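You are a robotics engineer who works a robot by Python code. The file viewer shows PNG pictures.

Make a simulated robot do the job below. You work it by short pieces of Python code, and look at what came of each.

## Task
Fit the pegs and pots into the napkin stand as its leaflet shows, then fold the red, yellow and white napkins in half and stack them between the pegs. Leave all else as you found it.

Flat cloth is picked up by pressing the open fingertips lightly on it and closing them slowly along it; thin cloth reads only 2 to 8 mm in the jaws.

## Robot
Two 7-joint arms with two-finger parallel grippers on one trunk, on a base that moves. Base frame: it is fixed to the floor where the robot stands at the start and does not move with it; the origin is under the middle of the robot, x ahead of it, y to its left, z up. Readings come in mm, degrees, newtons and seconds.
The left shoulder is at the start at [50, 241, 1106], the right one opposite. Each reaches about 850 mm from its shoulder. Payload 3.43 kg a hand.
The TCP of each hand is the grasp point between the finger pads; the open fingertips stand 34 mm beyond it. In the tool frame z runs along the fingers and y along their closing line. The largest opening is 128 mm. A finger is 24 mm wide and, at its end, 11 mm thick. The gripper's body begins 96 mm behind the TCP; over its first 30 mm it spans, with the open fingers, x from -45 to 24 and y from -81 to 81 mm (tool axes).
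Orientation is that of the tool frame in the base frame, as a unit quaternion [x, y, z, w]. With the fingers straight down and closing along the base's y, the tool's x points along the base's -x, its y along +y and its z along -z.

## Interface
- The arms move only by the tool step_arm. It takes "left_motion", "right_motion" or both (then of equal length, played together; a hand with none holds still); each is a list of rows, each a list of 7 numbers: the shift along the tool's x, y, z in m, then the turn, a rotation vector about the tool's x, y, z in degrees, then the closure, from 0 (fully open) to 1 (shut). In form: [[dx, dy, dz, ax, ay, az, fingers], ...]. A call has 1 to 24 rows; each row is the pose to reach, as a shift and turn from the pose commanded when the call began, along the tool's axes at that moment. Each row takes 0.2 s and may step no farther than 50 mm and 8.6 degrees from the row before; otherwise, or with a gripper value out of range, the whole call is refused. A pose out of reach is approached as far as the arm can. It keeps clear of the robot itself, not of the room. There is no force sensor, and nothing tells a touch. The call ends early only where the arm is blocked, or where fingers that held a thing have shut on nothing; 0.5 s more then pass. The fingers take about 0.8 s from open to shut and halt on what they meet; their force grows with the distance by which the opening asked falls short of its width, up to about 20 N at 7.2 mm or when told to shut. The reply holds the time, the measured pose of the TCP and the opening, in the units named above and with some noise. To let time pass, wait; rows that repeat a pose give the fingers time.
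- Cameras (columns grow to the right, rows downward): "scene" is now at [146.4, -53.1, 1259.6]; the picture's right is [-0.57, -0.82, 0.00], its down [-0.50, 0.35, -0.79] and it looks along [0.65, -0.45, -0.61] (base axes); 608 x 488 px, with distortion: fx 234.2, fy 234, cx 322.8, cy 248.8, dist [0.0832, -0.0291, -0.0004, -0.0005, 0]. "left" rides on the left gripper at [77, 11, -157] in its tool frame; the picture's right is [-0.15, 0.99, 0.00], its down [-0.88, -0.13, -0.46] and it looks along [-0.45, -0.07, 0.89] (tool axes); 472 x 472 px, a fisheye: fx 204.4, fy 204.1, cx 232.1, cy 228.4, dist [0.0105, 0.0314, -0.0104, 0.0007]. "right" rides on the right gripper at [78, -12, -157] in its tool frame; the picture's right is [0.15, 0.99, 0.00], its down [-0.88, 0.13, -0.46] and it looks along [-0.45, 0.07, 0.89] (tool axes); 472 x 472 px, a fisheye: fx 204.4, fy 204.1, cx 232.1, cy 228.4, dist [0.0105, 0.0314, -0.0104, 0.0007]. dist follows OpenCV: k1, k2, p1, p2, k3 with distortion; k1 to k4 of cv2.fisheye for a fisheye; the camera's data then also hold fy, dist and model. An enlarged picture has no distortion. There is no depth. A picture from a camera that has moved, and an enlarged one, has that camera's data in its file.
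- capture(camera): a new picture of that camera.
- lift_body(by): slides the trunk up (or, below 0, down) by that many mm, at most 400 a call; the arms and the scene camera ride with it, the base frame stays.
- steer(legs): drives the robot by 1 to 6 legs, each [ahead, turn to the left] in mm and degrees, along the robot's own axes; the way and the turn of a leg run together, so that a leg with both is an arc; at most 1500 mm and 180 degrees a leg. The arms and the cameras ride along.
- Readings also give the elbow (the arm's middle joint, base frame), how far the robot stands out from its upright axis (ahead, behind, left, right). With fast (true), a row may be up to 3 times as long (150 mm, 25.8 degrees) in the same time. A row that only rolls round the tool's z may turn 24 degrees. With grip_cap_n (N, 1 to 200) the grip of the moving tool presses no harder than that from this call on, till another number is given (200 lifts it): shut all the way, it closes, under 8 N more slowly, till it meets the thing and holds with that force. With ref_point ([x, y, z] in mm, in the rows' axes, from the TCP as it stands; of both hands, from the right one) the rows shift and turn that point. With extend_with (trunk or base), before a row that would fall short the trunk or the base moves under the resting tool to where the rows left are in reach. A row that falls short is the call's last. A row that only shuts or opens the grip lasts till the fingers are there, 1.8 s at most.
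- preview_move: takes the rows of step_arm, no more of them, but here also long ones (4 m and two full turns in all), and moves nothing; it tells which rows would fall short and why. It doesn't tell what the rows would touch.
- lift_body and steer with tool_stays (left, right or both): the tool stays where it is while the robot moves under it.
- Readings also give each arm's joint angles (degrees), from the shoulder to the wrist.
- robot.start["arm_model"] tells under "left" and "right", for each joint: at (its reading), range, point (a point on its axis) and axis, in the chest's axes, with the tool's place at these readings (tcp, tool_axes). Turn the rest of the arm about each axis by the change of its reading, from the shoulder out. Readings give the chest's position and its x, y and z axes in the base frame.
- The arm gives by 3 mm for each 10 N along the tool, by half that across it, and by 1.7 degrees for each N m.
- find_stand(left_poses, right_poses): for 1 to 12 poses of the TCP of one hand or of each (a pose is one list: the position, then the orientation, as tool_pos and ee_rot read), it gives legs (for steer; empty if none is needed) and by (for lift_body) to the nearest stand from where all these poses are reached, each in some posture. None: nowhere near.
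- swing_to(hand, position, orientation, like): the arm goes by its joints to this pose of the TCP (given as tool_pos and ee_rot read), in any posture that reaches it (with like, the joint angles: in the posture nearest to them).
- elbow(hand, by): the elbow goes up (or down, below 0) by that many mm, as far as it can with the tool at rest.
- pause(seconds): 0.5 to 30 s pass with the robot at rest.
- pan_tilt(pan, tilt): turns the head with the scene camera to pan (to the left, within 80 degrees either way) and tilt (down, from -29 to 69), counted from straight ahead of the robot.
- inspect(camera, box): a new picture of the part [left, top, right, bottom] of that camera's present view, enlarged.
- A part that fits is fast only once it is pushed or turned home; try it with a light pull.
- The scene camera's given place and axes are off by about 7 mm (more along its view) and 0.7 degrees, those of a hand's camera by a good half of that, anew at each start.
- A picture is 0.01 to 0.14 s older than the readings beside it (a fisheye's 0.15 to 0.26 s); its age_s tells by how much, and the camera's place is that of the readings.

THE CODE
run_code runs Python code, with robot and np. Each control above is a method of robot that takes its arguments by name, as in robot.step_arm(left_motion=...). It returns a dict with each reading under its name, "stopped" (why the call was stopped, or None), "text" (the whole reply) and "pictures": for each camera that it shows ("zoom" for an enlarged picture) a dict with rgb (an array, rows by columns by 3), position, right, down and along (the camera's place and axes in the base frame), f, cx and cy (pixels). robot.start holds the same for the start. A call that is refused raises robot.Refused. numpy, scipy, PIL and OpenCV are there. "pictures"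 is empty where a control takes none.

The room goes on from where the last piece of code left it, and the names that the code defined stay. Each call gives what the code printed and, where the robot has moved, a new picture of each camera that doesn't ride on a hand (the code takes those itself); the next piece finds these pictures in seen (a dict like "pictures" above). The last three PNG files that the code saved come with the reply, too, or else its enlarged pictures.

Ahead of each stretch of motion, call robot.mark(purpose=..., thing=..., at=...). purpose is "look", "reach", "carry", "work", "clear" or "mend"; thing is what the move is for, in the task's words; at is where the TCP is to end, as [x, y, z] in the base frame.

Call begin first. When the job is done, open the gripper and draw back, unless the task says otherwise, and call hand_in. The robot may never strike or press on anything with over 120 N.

Request:
begin()

```text
The code runs in /workdir/runs/start0.
time: 0.0
left_tool_pos: [366.9, -63.1, 1009.0]
left_ee_rot: [0.001, 1.0, 0.0, 0.001]
left_width: 127.9
left_joint angles: [105.7, 2.0, -81.4, 89.7, -74.2, 98.9, -90.0]
left_elbow: [348.0, 232.0, 1193.0]
right_tool_pos: [287.1, -333.9, 972.3]
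right_ee_rot: [0.0, 1.0, 0.0, 0.001]
right_width: 127.9
right_joint angles: [-6.4, 100.6, 26.0, 134.2, -68.9, 96.0, -131.6]
right_elbow: [75.0, -544.0, 1169.0]
trunk travel left (down, up): [-277.0, 124.0]
robot x, y, heading: [2.8, -0.4, 0.1]
stands out: [420.0, 280.0, 300.0, 610.0]
chest position: [0.0, 0.0, 1105.9]
chest axes: [[1.0, 0.0, 0.0], [0.0, 1.0, 0.0], [0.0, 0.0, 1.0]]
head pan, tilt: [-34.8, 37.5]
at 0 s; pictures: scene
```

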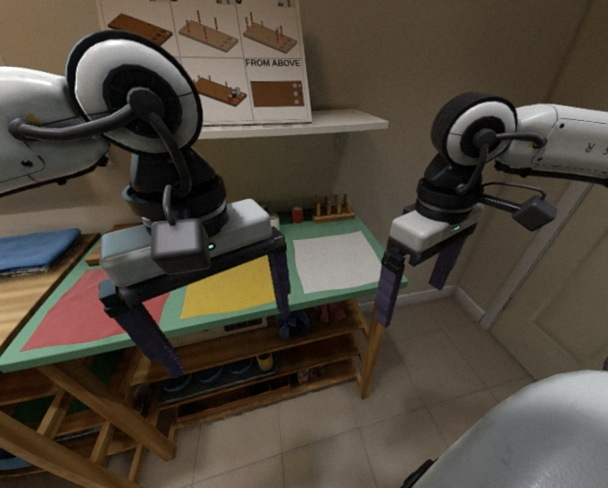

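```python
from PIL import Image
import cv2, json
print(robot.start.keys())
print(robot.start['arm_model'])
def save(p,name,scale=1):
    im=Image.fromarray(p['rgb'])
    if scale!=1: im=im.resize((int(im.width*scale),int(im.height*scale)),Image.LANCZOS)
    im.save(name)
for c in ['left','right']:
    r=robot.capture(camera=c)
    p=r['pictures'][c]
    print({k:v for k,v in p.items() if k!='rgb'})
    save(p,c+'.png',2)
r=robot.capture(camera='scene');p=r['pictures']['scene'];print({k:v for k,v in p.items() if k!='rgb'})
save(p,'scene.png',2)
print(r['text'])
```

```text
dict_keys(['stopped', 'text', 'time', 'left_tool_pos', 'left_ee_rot', 'left_width', 'left_joint angles', 'left_elbow', 'right_tool_pos', 'right_ee_rot', 'right_width', 'right_joint angles', 'right_elbow', 'trunk travel left (down, up)', 'robot x, y, heading', 'stands out', 'chest position', 'chest axes', 'head pan, tilt', 'pictures', 'arm_model'])
{'left': {'at': [105.72, 2.04, -81.35, 89.71, -74.19, 98.94, -90.0], 'range': [[-66.0, 170.0], [-23.0, 147.0], [-147.0, 147.0], [2.0, 144.0], [-164.0, 164.0], [-115.0, 115.0], [-172.0, 172.0]], 'point': [[50.0, 176.8, 0.0], [50.0, 241.2, 0.0], [139.5, 244.5, 25.2], [348.1, 232.4, 87.0], [367.1, 138.4, 107.4], [366.7, -63.1, 139.1], [366.8, -63.1, 84.1]], 'axis': [[0.0, -1.0, 0.0], [-0.271, 0.0, 0.9626], [-0.962, -0.0356, -0.2708], [0.273, -0.1503, -0.9502], [0.002, 0.9878, -0.1557], [1.0, -0.0019, 0.001], [-0.001, 0.0002, 1.0]], 'slides': [False, False, False, False, False, False, False], 'tcp': [366.9, -63.1, -96.9], 'tool_axes': [[-1.0, 0.0019, -0.001], [0.0019, 1.0, -0.0002], [0.001, -0.0002, -1.0]]}, 'right': {'at': [-6.44, 100.64, 25.97, 134.24, -68.85, 96.0, -131.64], 'range': [[-66.0, 170.0], [-23.0, 147.0], [-147.0, 147.0], [2.0, 144.0], [-164.0, 164.0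], [-115.0, 115.0], [-172.0, 172.0]], 'point': [[50.0, -176.7, 0.0], [50.0, -241.1, 0.0], [51.9, -332.5, 17.1], [75.3, -544.2, 63.4], [152.1, -485.8, 80.8], [286.7, -334.1, 102.5], [286.8, -334.0, 47.5]], 'axis': [[0.0, -1.0, 0.0], [-0.9937, 0.0, 0.1122], [0.0207, -0.9828, 0.1835], [-0.3361, 0.1661, 0.9271], [0.6602, 0.7436, 0.1061], [-0.7477, 0.664, -0.0009], [0.0017, 0.0006, -1.0]], 'slides': [False, False, False, False, False, False, False], 'tcp': [287.1, -333.9, -133.5], 'tool_axes': [[-1.0, -0.0006, -0.0017], [-0.0007, 1.0, 0.0006], [0.0017, 0.0006, -1.0]]}}
{'position': array([ 289.2,  -51.5, 1165.7]), 'right': array([ 0.1491,  0.9888, -0.0011]), 'down': array([ 0.8796, -0.1321,  0.457 ]), 'along': array([ 0.4518, -0.0691, -0.8895]), 'f': 204.4, 'cx': 232.1, 'cy': 228.4, 'fy': 204.1, 'dist': array([ 0.0105,  0.0314, -0.0104,  0.0007]), 'model': 'fisheye', 'age_s': 0.26}
{'position': array([ 209.5, -345.7, 1129.1]), 'right': array([-1.462e-01,  9.892e-01, -7.000e-04]), 'down': array([0.8798, 0.1303, 0.4572]), 'along': array([ 0.4524,  0.0662, -0.8893]), 'f': 204.4, 'cx': 232.1, 'cy': 228.4, 'fy': 204.1, 'dist': array([ 0.0105,  0.0314, -0.0104,  0.0007]), 'model': 'fisheye', 'age_s': 0.195}
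{'position': array([ 146.4,  -53.1, 1259.6]), 'right': array([-0.5707, -0.8212,  0.    ]), 'down': array([-0.5003,  0.3477, -0.793 ]), 'along': array([ 0.6512, -0.4526, -0.6092]), 'f': 234.2, 'cx': 322.8, 'cy': 248.8, 'fy': 234.0, 'dist': array([ 0.0832, -0.0291, -0.0004, -0.0005,  0.    ]), 'model': 'radial', 'age_s': 0.111}
taken
at 0 s; pictures: left.png, right.png, scene.png
```

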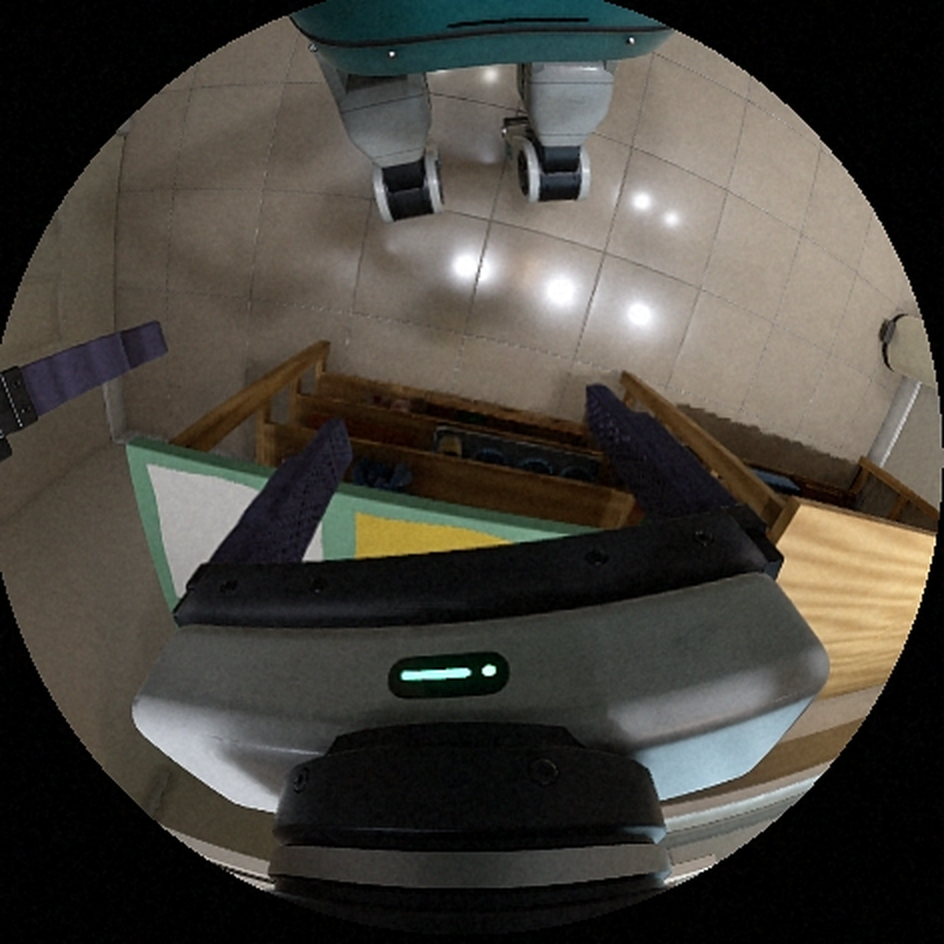

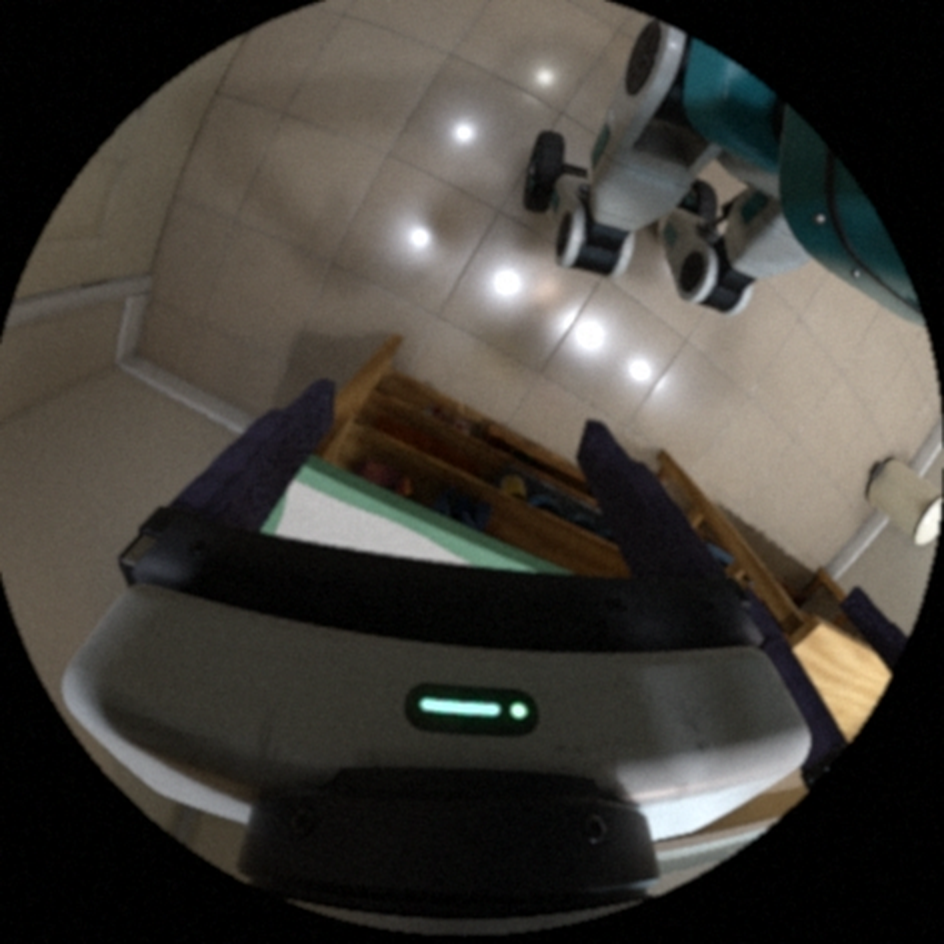

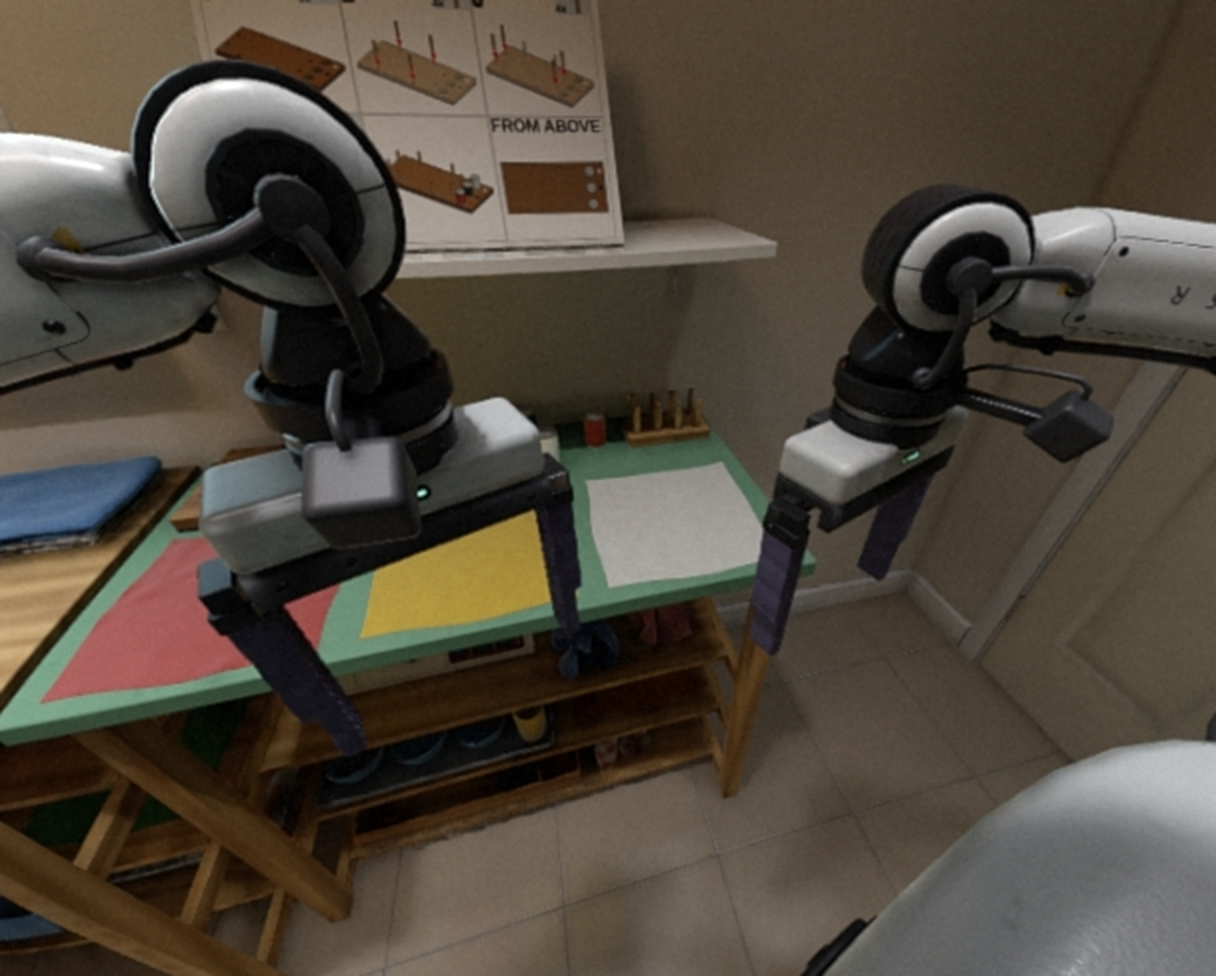

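```python
def zoom(cam,box,name=None):
    r=robot.inspect(camera=cam,box=box)
    p=r['pictures']['zoom']
    if name: save(p,name)
    return p
z=zoom('scene',[90,0,330,140],'a.png'); print(z['rgb'].shape,{k:v for k,v in z.items() if k!='rgb'})
z=zoom('scene',[255,170,385,260],'b.png')
```

```text
(486, 608, 3) {'position': array([ 146.4,  -53.1, 1259.6]), 'right': array([-0.5707, -0.8212,  0.    ]), 'down': array([-0.5003,  0.3477, -0.793 ]), 'along': array([ 0.6512, -0.4526, -0.6092]), 'f': 625.4, 'cx': 588.8, 'cy': 695.4, 'age_s': 0.111}
at 0 s; pictures: a.png, b.png
```

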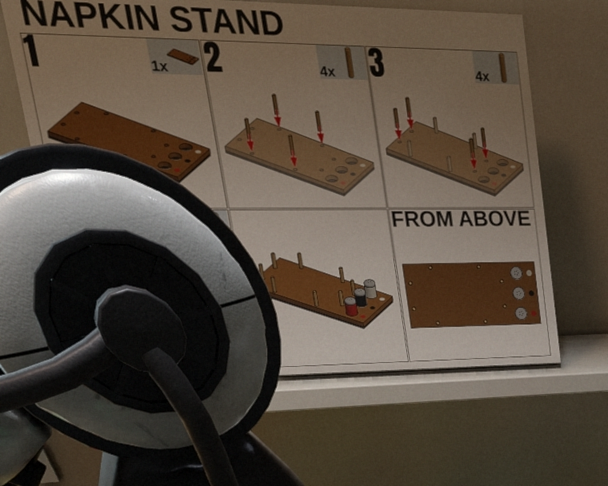

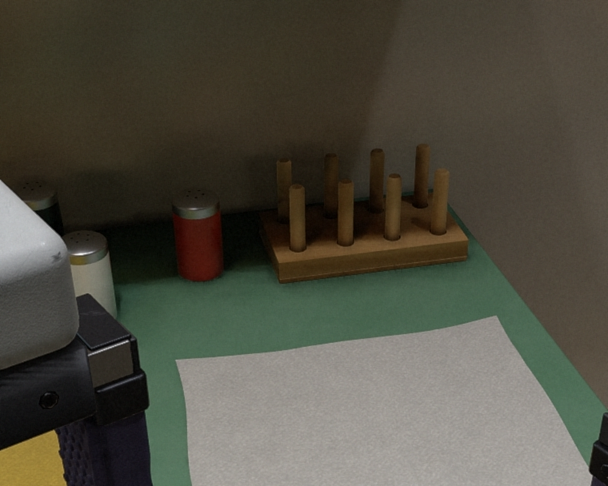

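```python
from scipy.spatial.transform import Rotation as Rot
np.set_printoptions(precision=2,suppress=True,linewidth=160)
def ray(p,u,v):
    f=p['f'];fy=p.get('fy',f)
    K=np.array([[f,0,p['cx']],[0,fy,p['cy']],[0,0,1.]])
    pt=np.array([[[u,v]]],float)
    m=p.get('model')
    if m=='fisheye':
        x=(u-p['cx'])/f;y=(v-p['cy'])/fy;td=np.hypot(x,y);k=p['dist'];t=td
        for _ in range(30):
            g=t*(1+k[0]*t**2+k[1]*t**4+k[2]*t**6+k[3]*t**8)-td
            dg=1+3*k[0]*t**2+5*k[1]*t**4+7*k[2]*t**6+9*k[3]*t**8
            t-=g/dg
        s=np.sin(t)/max(td,1e-9)
        d=np.array([x*s,y*s,np.cos(t)])
    elif m=='radial':
        q=cv2.undistortPointsIter(pt,K,np.array(p['dist']),None,None,(cv2.TERM_CRITERIA_COUNT,50,1e-9))[0,0]
        d=np.array([q[0],q[1],1])
    else:
        d=np.array([(u-p['cx'])/f,(v-p['cy'])/fy,1])
    w=d[0]*p['right']+d[1]*p['down']+d[2]*p['along']
    return np.array(p['position'],float),w/np.linalg.norm(w)
def proj(p,X):
    X=np.atleast_2d(np.array(X,float))-p['position']
    c=np.stack([X@p['right'],X@p['down'],X@p['along']],1)
    f=p['f'];fy=p.get('fy',f);m=p.get('model')
    if m=='fisheye':
        r=np.hypot(c[:,0],c[:,1]);t=np.arctan2(r,c[:,2]);k=p['dist']
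        td=t*(1+k[0]*t**2+k[1]*t**4+k[2]*t**6+k[3]*t**8)
        x=c[:,0]/r*td;y=c[:,1]/r*td
    else:
        x=c[:,0]/c[:,2];y=c[:,1]/c[:,2]
        if m=='radial':
            k=p['dist'];r2=x*x+y*y;g=1+k[0]*r2+k[1]*r2**2+k[4]*r2**3
            x,y=x*g+2*k[2]*x*y+k[3]*(r2+2*x*x),y*g+k[2]*(r2+2*y*y)+2*k[3]*x*y
    return np.stack([x*f+p['cx'],y*fy+p['cy']],1)
def onz(p,u,v,z):
    o,d=ray(p,u,v);return o+d*(z-o[2])/d[2]
def tri(obs):
    A=np.zeros((3,3));b=np.zeros(3)
    rs=[ray(*o) for o in obs]
    for o,d in rs:
        M=np.eye(3)-np.outer(d,d);A+=M;b+=M@o
    X=np.linalg.solve(A,b)
    return X,[round(float(np.linalg.norm((np.eye(3)-np.outer(d,d))@(X-o))),1) for o,d in rs]
S0=robot.capture(camera='scene')['pictures']['scene']
L0=robot.capture(camera='left')['pictures']['left']
R0=robot.capture(camera='right')['pictures']['right']
h=lambda u,v:((u+.5)/2-.5,(v+.5)/2-.5)
print(tri([(S0,*h(815,560)),(L0,*h(126,443)),(R0,*h(313,457))]))
print(tri([(L0,*h(146,463)),(R0,*h(305,467))]))
print(tri([(S0,*h(361,637)),(L0,*h(522,540))]))
print(tri([(S0,*h(727,795)),(L0,*h(328,342)),(R0,*h(400,338))]))
for z in [700,750,780]:
    print(z,[onz(S0,*h(*q),z) for q in [(815,560),(0,735),(712,430),(200,470),(44,700),(361,637),(609,585),(587,481),(723,463)]])
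```

```text
(array([ 374.2 , -452.4 ,  842.42]), [9.8, 7.2, 4.0])
(array([ 418.56, -476.01,  796.91]), [6.0, 6.0])
(array([ 381.52,  -31.03, 1039.08]), [16.5, 16.5])
(array([ 446.17, -502.14,  -50.09]), [5.6, 2.0, 4.1])
700 [array([ 446.31, -602.55,  700.  ]), array([799.97, 393.07, 700.  ]), array([ 875.29, -753.1 ,  700.  ]), array([1334.04,  217.03,  700.  ]), array([829.96, 358.07, 700.  ]), array([710.19,  35.27, 700.  ]), array([ 593.23, -292.51,  700.  ]), array([ 861.32, -402.05,  700.  ]), array([ 752.07, -677.03,  700.  ])]
750 [array([ 419.51, -553.45,  750.  ]), array([741.57, 353.21, 750.  ]), array([ 810.17, -690.55,  750.  ]), array([1227.92,  192.89,  750.  ]), array([768.89, 321.33, 750.  ]), array([659.82,  27.38, 750.  ]), array([ 553.31, -271.12,  750.  ]), array([ 797.44, -370.87,  750.  ]), array([ 697.95, -621.28,  750.  ])]
780 [array([ 403.43, -524.  ,  780.  ]), array([706.54, 329.29, 780.  ]), array([ 771.09, -653.03,  780.  ]), array([1164.25,  178.41,  780.  ]), array([732.24, 299.29, 780.  ]), array([629.59,  22.64, 780.  ]), array([ 529.35, -258.28,  780.  ]), array([ 759.12, -352.16,  780.  ]), array([ 665.48, -587.83,  780.  ])]
at 0 s; pictures: none, as the robot has not moved
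```

```python
from scipy.spatial.transform import Slerp
RD=np.diag([-1.,1,-1])
def Rz(a): return Rot.from_euler('z',a,degrees=True).as_matrix()
def Rax(ax,a): return Rot.from_rotvec(np.radians(a)*np.array(ax,float)/np.linalg.norm(ax)).as_matrix()
def quat(R): return Rot.from_matrix(R).as_quat().tolist()
cmd={}
last={'r':robot.start}
def sync(r,hands=('left','right')):
    for hd in hands:
        g=cmd[hd][2] if hd in cmd else 0.0
        cmd[hd]=[np.array(r[hd+'_tool_pos'],float),Rot.from_quat(r[hd+'_ee_rot']).as_matrix(),g]
sync(robot.start)
def rows_from(hd,poses):
    p0,R0_,_=cmd[hd]
    return [list(R0_.T@(np.array(p)-p0)/1000)+list(np.degrees(Rot.from_matrix(R0_.T@R).as_rotvec()))+[float(np.clip(g,0,1))] for p,R,g in poses]
def seg(a,b,step=40,ang=7.5,n=None):
    pa,Ra,ga=a;pb,Rb,gb=b
    rv=Rot.from_matrix(Ra.T@Rb).as_rotvec()
    if n is None: n=max(1,int(np.ceil(max(np.linalg.norm(np.array(pb)-pa)/step,np.degrees(np.linalg.norm(rv))/ang)-1e-6)))
    return [(np.array(pa)+(np.array(pb)-pa)*t,Ra@Rot.from_rotvec(rv*t).as_matrix(),ga+(gb-ga)*t) for t in np.arange(1,n+1)/n]
def show(r,hands=('left','right')):
    print('t',r['time'],'stopped:',r['stopped'])
    for hd in hands:
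        R=Rot.from_quat(r[hd+'_ee_rot']).as_matrix()
        print(' ',hd,r[hd+'_tool_pos'],'err',np.array(r[hd+'_tool_pos'])-cmd[hd][0],'rerr',np.degrees(Rot.from_matrix(R@cmd[hd][1].T).as_rotvec()),'w',r[hd+'_width'],'J',r[hd+'_joint angles'],'elb',r[hd+'_elbow'])
def play(left=None,right=None,verbose=True,**kw):
    P={k:list(v) for k,v in (('left',left),('right',right)) if v is not None}
    n=max(len(v) for v in P.values())
    for k in P: P[k]+= [P[k][-1]]*(n-len(P[k]))
    for i in range(0,n,24):
        args={k+'_motion':rows_from(k,v[i:i+24]) for k,v in P.items()}
        r=robot.step_arm(**args,**kw)
        last['r']=r
        for k,v in P.items():
            q=v[i:i+24][-1];cmd[k]=[np.array(q[0],float),q[1],q[2]]
        if r['stopped']:
            print('STOPPED',r['text']);break
    if verbose: show(r,tuple(P))
    return r
pl=robot.preview_move(left_motion=rows_from('left',[(np.array([330,290,1010.]),RD,0)]))
print(pl['text'])
robot.mark(purpose='look',thing='napkin stand and leaflet',at=[330,290,1010])
r=play(left=seg(cmd['left'],(np.array([330,290,1010.]),RD,0),step=45))
print(r['text'])
r=robot.pan_tilt(pan=-15,tilt=27)
S1=robot.capture(camera='scene')['pictures']['scene'];save(S1,'scene.png',2)
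```

```text
every row is in reach
t 2.1 stopped: None
  left [329.5, 290.2, 1009.8] err [-0.5  0.2 -0.2] rerr [-0.34  0.   -0.23] w 127.9 J [104.3, 69.7, -76.1, 125.2, -69.1, 108.7, -120.5] elb [171.0, 525.0, 1142.0]
time: 2.1
left_tool_pos: [329.5, 290.2, 1009.8]
left_ee_rot: [0.002, 1.0, -0.003, 0.0]
left_width: 127.9
left_joint angles: [104.3, 69.7, -76.1, 125.2, -69.1, 108.7, -120.5]
left_elbow: [171.0, 525.0, 1142.0]
right_tool_pos: [287.3, -334.1, 972.3]
right_ee_rot: [0.0, 1.0, 0.001, 0.001]
right_width: 127.9
right_joint angles: [-6.4, 100.6, 26.0, 134.2, -68.8, 96.0, -131.7]
right_elbow: [75.0, -544.0, 1169.0]
left joints allow a turn about the tool's z of: [50.0, -290.0]
trunk travel left (down, up): [-277.0, 124.0]
robot x, y, heading: [2.8, -0.4, 0.1]
stands out: [380.0, 280.0, 590.0, 610.0]
chest position: [0.1, -0.2, 1105.8]
chest axes: [[1.0, -0.0001, -0.0002], [0.0001, 1.0, 0.0002], [0.0002, -0.0002, 1.0]]
head pan, tilt: [-34.8, 37.5]
at 3 s; pictures: scene, scene.png
```

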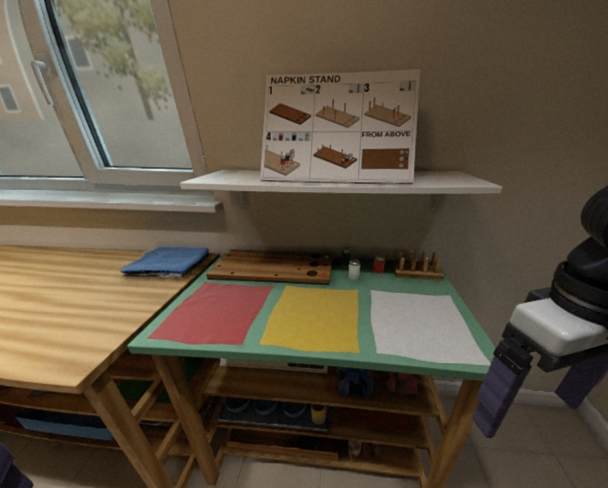

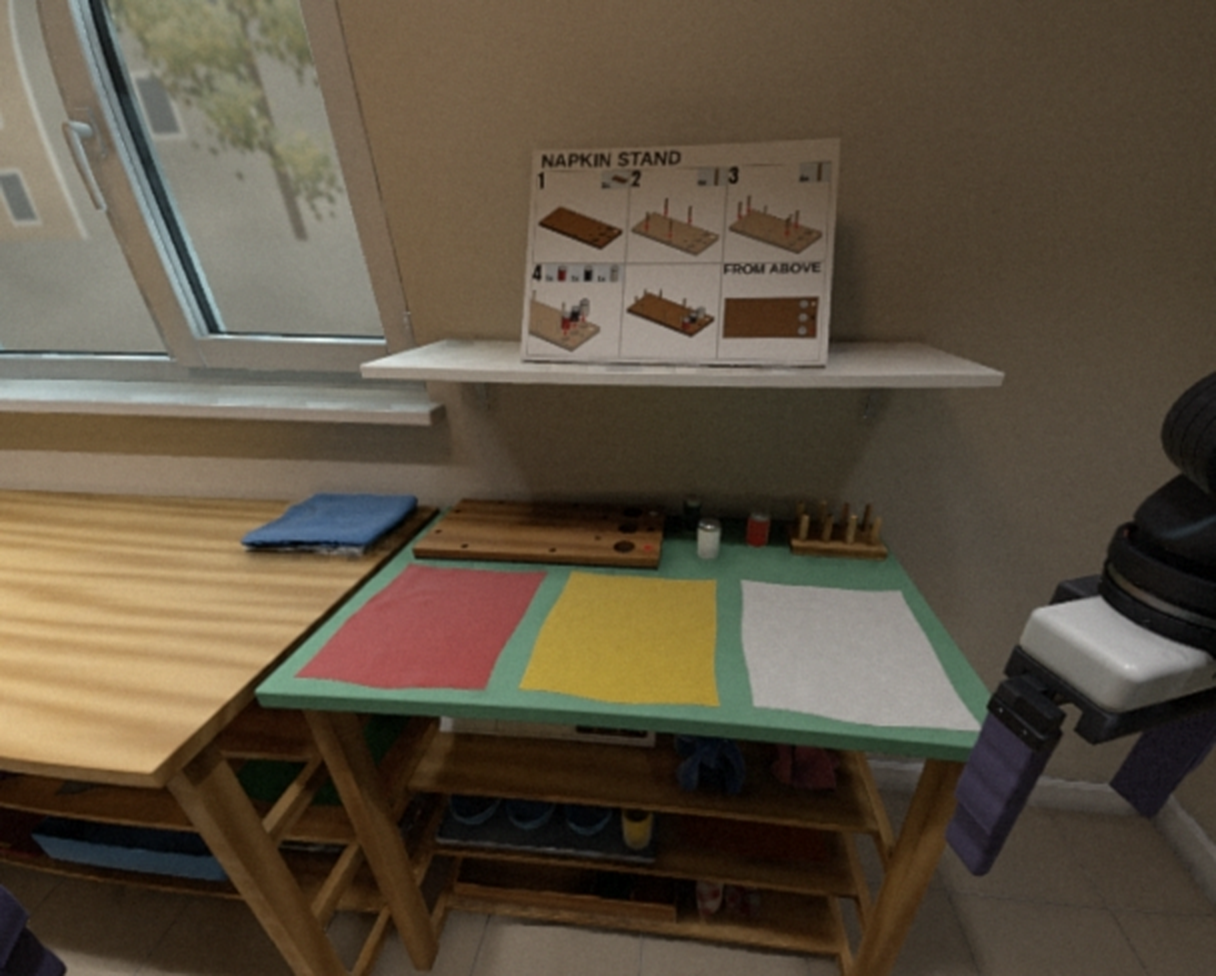

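```python
def zs(cam,box,name,s=2):
    p=zoom(cam,box); save(p,name,s); return p
ZL=zs('scene',[255,65,425,190],'a.png')
zs('scene',[258,125,368,185],'b.png')
zs('scene',[312,75,420,180],'c.png')
```

```text
at 3 s; pictures: a.png, b.png, c.png
```

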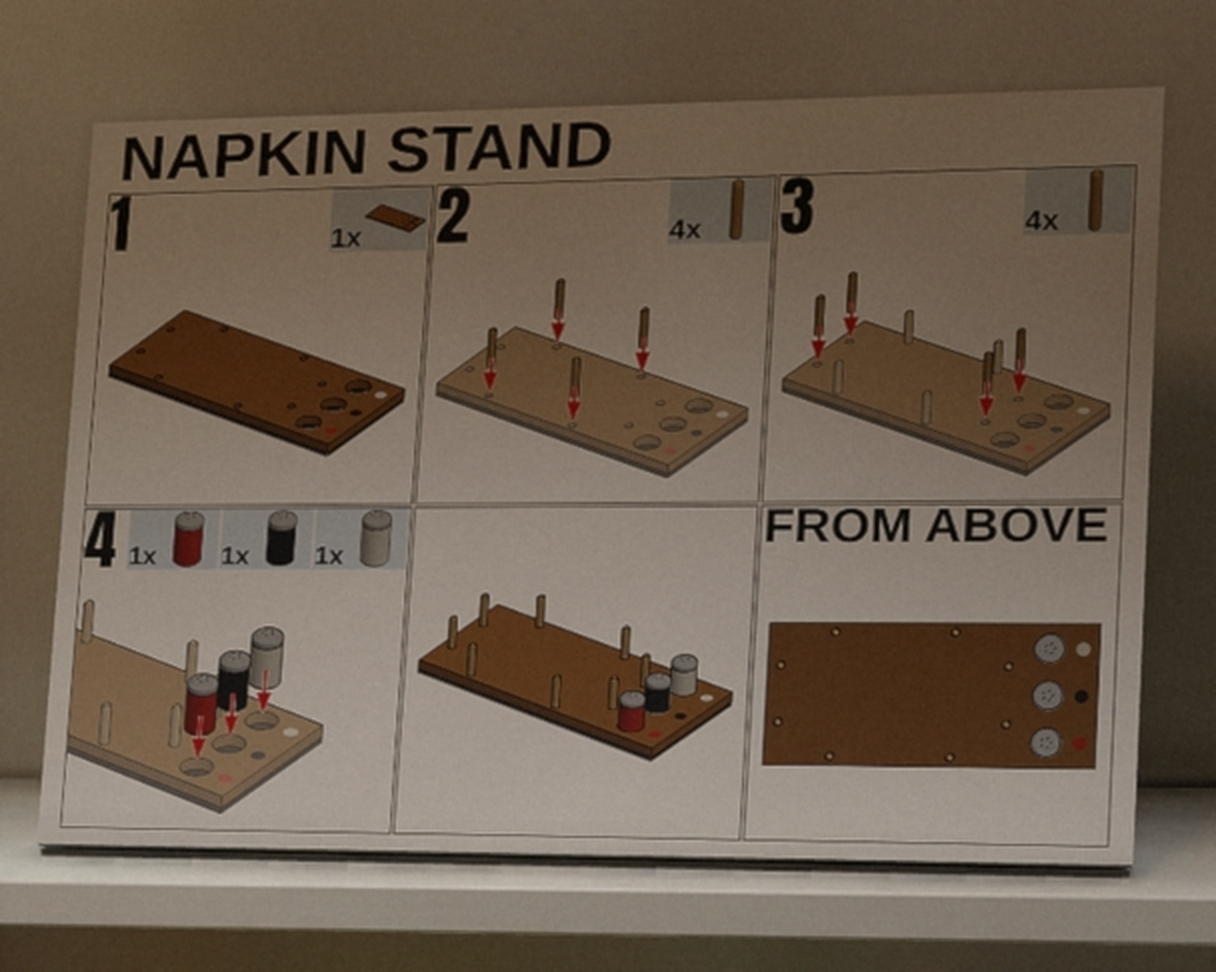

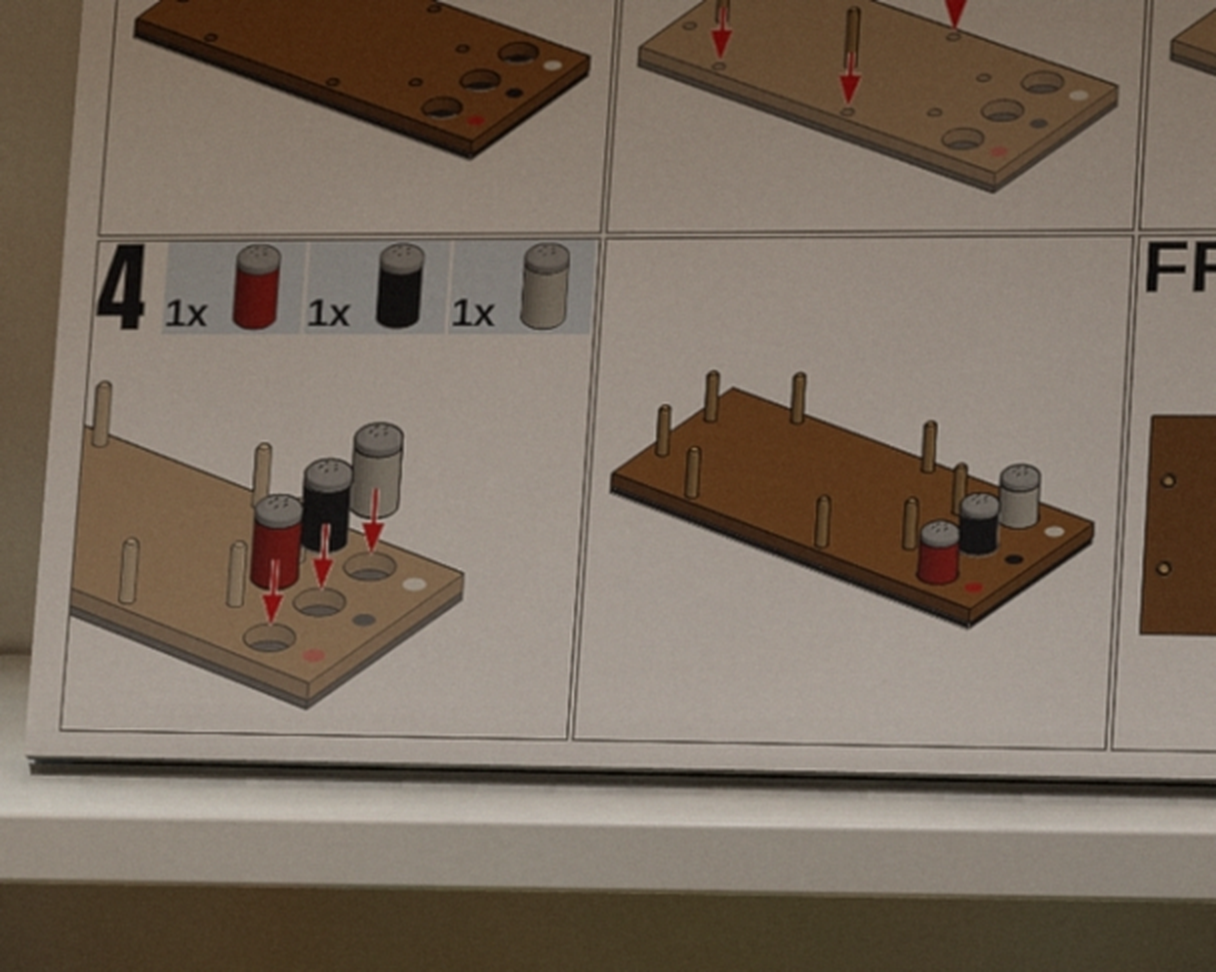

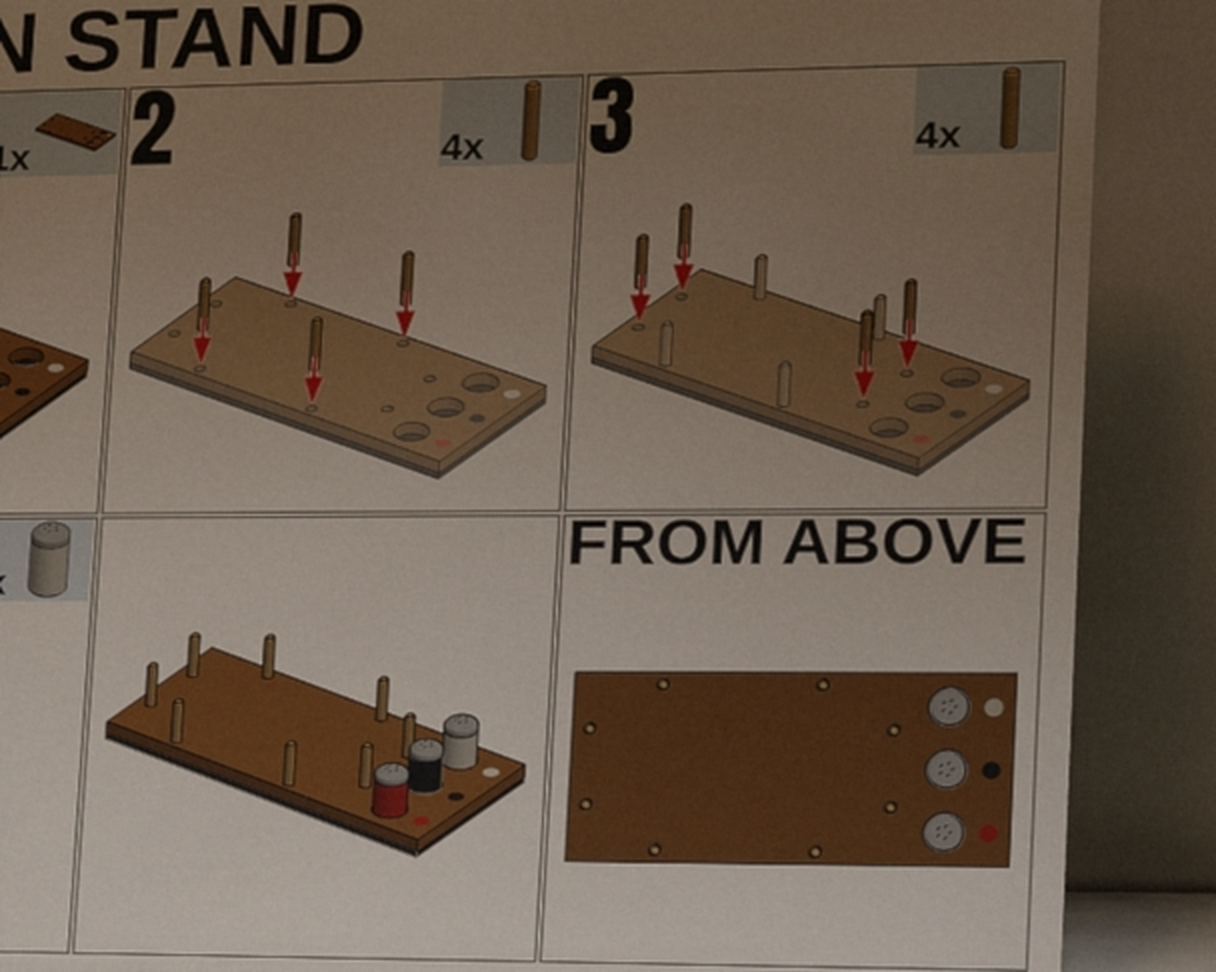

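```python
Z1a=zs('scene',[200,225,340,305],'a.png')
Z1b=zs('scene',[295,230,395,300],'b.png')
Z1c=zs('scene',[365,230,465,300],'c.png')
```

```text
at 3 s; pictures: a.png, b.png, c.png
```

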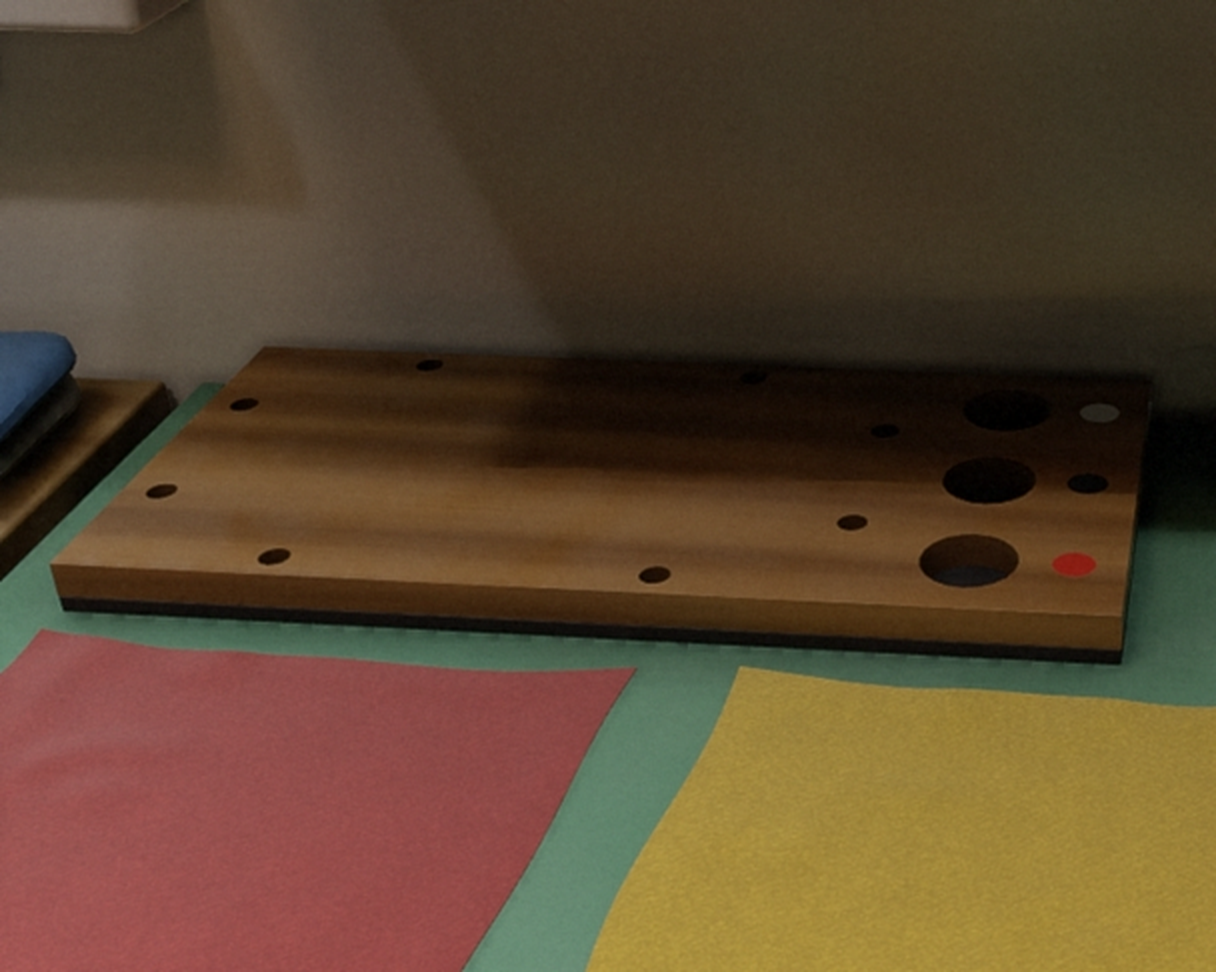

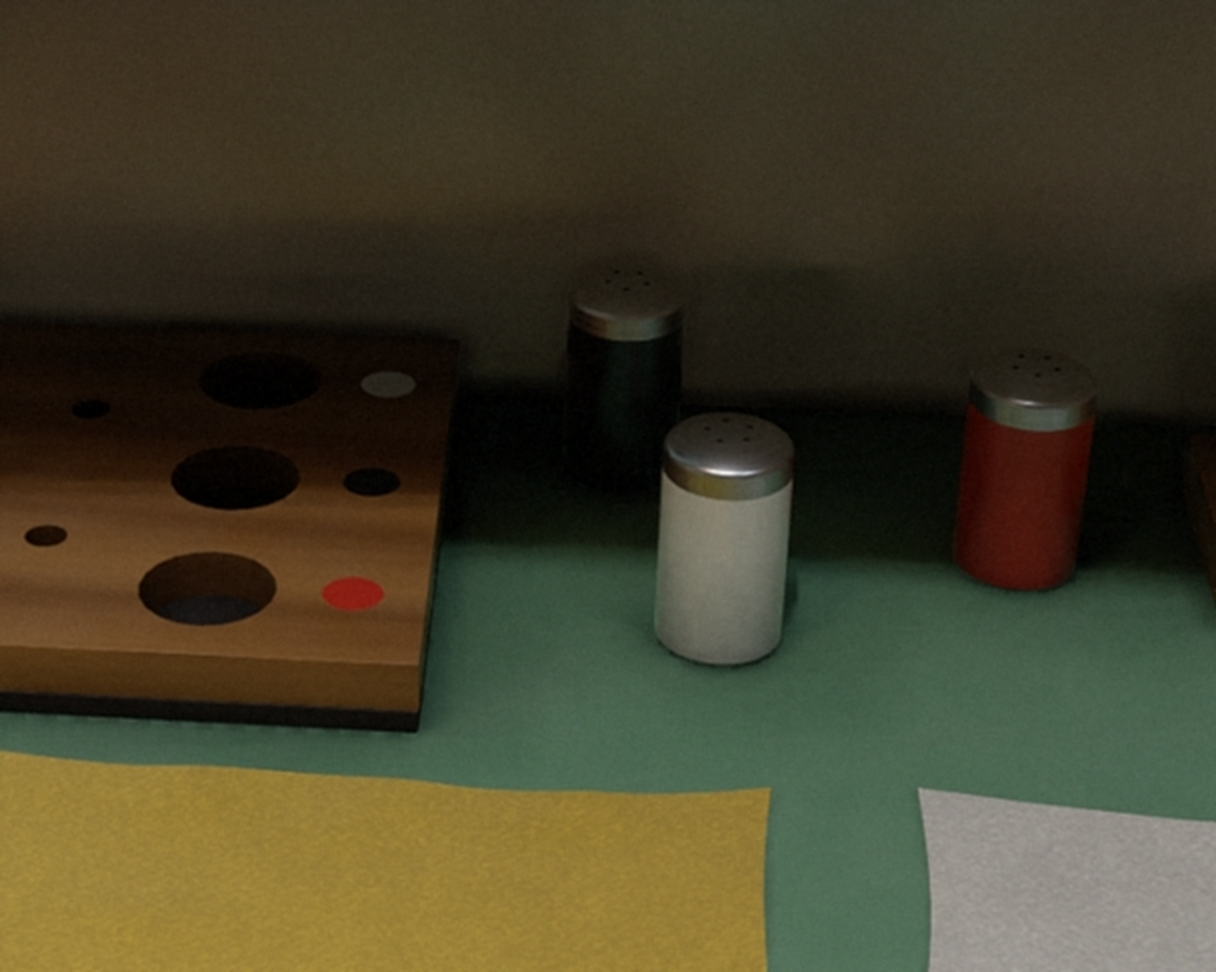

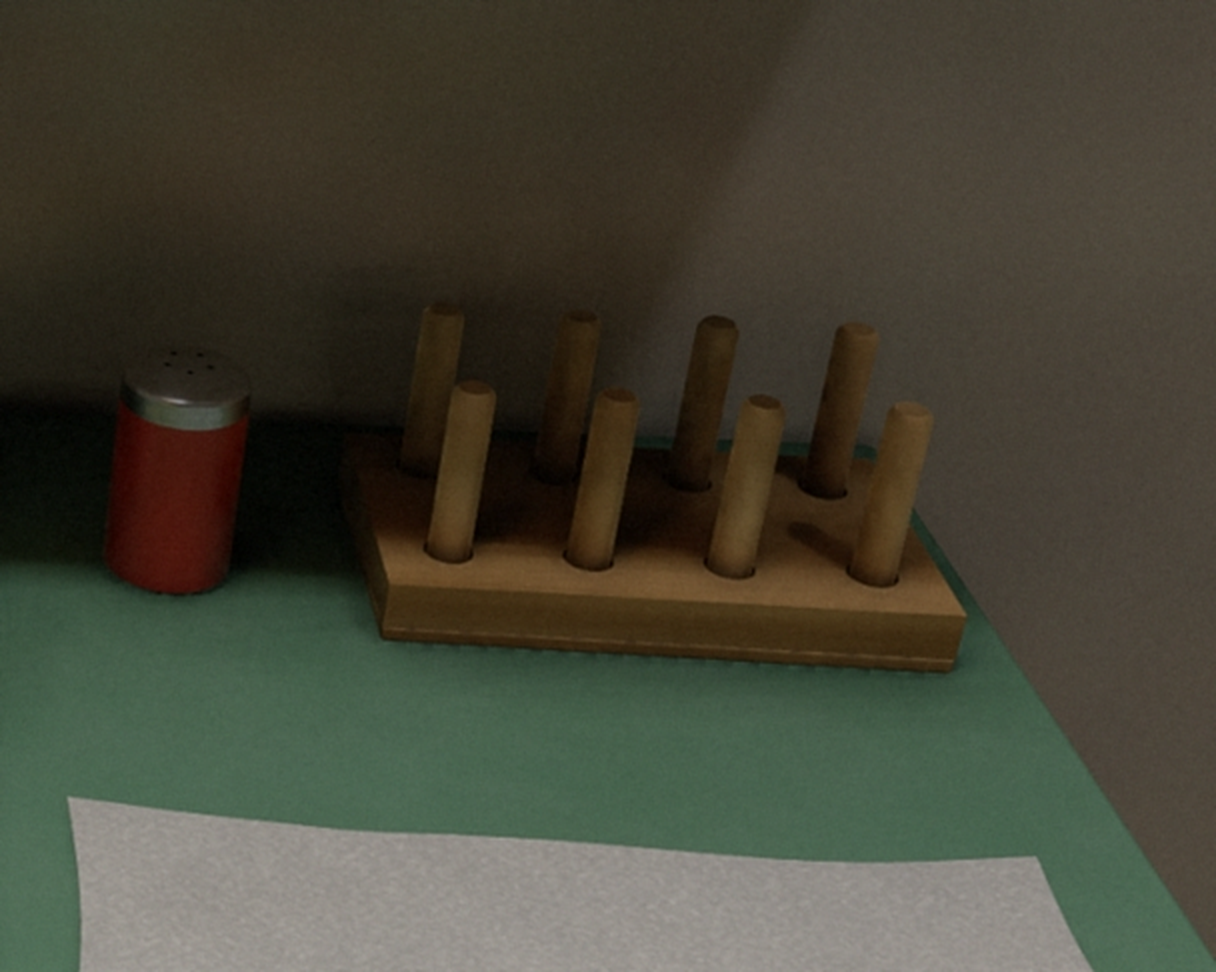

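```python
L1=robot.capture(camera='left')['pictures']['left'];save(L1,'left.png',2)
print({k:v for k,v in S1.items() if k!='rgb'})
for z in [780,800,820]:
    print(z,[onz(S1,*h(*q),z).round() for q in [(256,692),(440,508),(298,676),(413,565),(546,572),(486,689)]])
ZR=zs('right',[100,180,300,320],'a.png')
ZLl=zs('left',[0,180,240,372],'b.png')
```

```text
{'position': array([ 165.4,  -25.5, 1277. ]), 'right': array([-0.26, -0.97,  0.  ]), 'down': array([-0.44,  0.12, -0.89]), 'along': array([ 0.86, -0.23, -0.45]), 'f': 234.2, 'cx': 322.8, 'cy': 248.8, 'fy': 234.0, 'dist': array([ 0.08, -0.03, -0.  , -0.  ,  0.  ]), 'model': 'radial', 'age_s': 0.114}
780 [array([715., 334., 780.]), array([1176.,  175.,  780.]), array([729., 294., 780.]), array([958., 195., 780.]), array([873., -31., 780.]), array([638.,  60., 780.])]
800 [array([692., 319., 800.]), array([1136.,  167.,  800.]), array([706., 281., 800.]), array([926., 186., 800.]), array([844., -31., 800.]), array([619.,  57., 800.])]
820 [array([670., 305., 820.]), array([1095.,  159.,  820.]), array([683., 268., 820.]), array([894., 177., 820.]), array([816., -31., 820.]), array([600.,  53., 820.])]
at 3 s; pictures: left.png, a.png, b.png
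```

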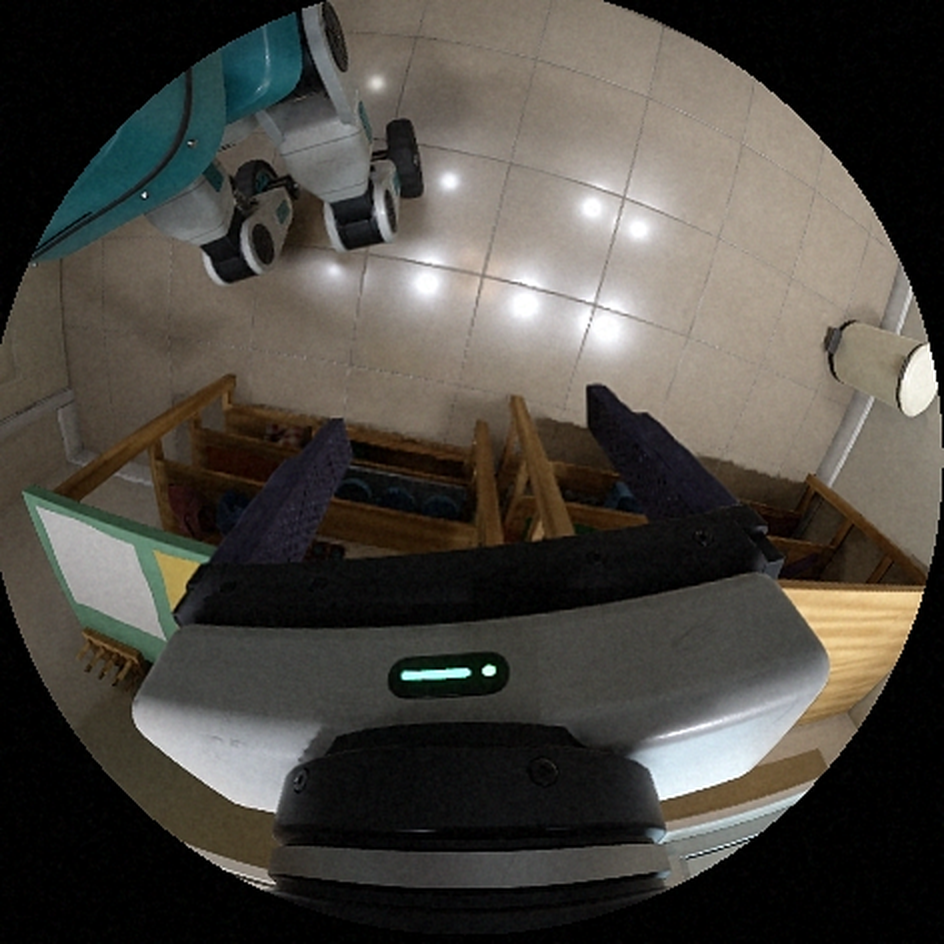

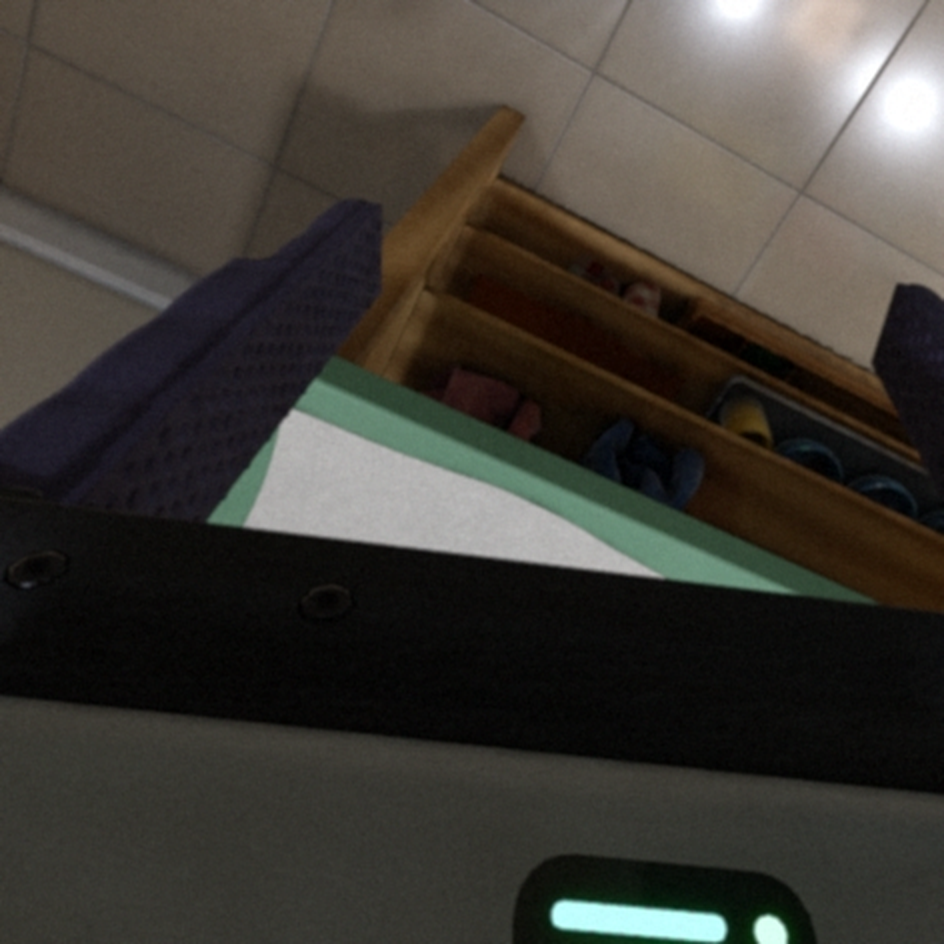

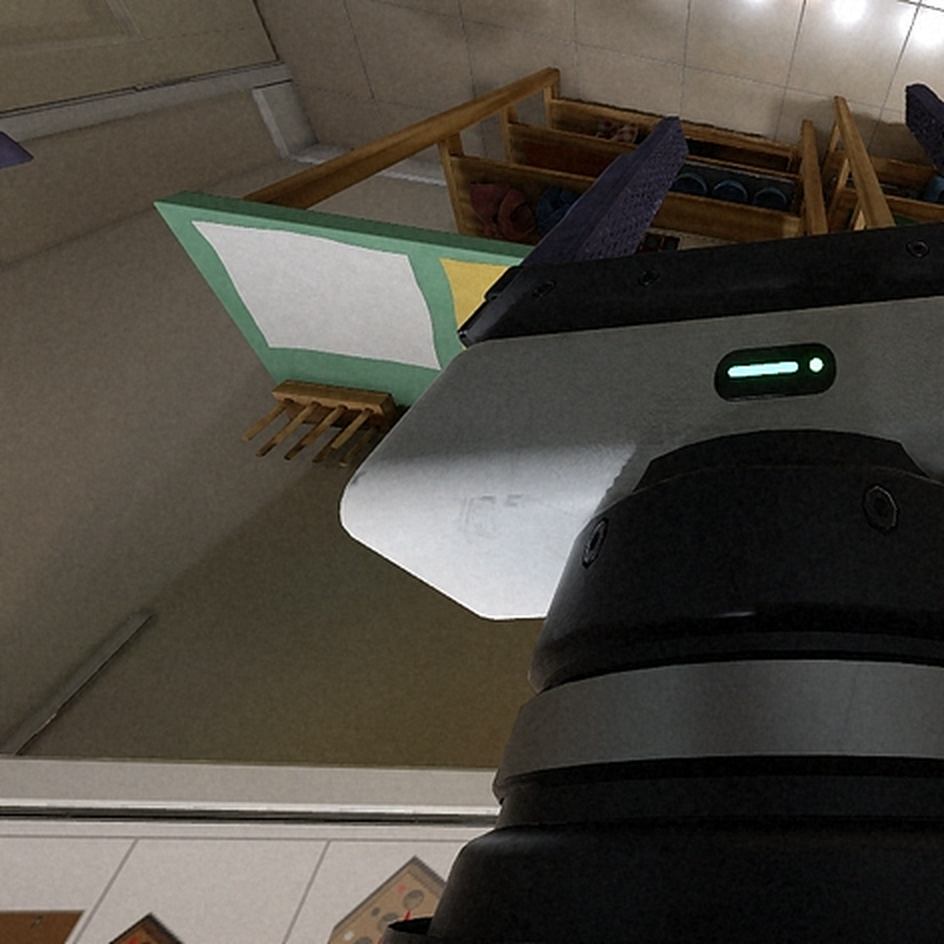

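```python
print(tri([(ZLl,*h(192,221)),(ZR,*h(294,409)),(L0,*h(146,463))]))
print(tri([(ZLl,*h(407,254)),(S1,*h(755,707)),(S0,*h(609,585))]))
print(tri([(ZLl,*h(439,369)),(Z1c,*h(68,797)),(S0,*h(587,481))]))
print(tri([(ZLl,*h(270,347)),(Z1c,*h(1038,856)),(S0,*h(723,463))]))
print(tri([(ZLl,*h(154,204)),(L0,*h(126,443)),(S0,*h(815,560))]))
print('rack fr top',tri([(ZLl,*h(272,390)),(Z1c,*h(965,615))]))
zt=785
for n,q in dict(FL=(256,692),BL=(440,508)).items(): print(n,onz(S1,*h(*q),zt))
print('BL',onz(Z1a,*h(200,383),zt),'BR',onz(Z1c,*h(876,447),zt))
print('front edge',onz(S1,*h(970,745),zt))
```

```text
(array([ 424.88, -482.54,  798.02]), [2.3, 3.3, 1.6])
(array([ 513.28, -251.67,  796.52]), [0.7, 2.1, 2.5])
(array([ 735.14, -340.43,  801.3 ]), [1.5, 0.8, 2.1])
(array([ 649.83, -571.89,  798.46]), [1.9, 2.1, 3.4])
(array([ 393.12, -504.78,  797.32]), [0.4, 2.0, 1.6])
rack fr top (array([ 726.95, -609.65,  818.08]), [0.5, 0.5])
FL [708.98 330.18 785.  ]
BL [1166.17  172.76  785.  ]
BL [1167.31  157.18  785.  ] BR [ 861.18 -693.45  785.  ]
front edge [ 418.72 -466.45  785.  ]
at 3 s; pictures: none, as the robot has not moved
```

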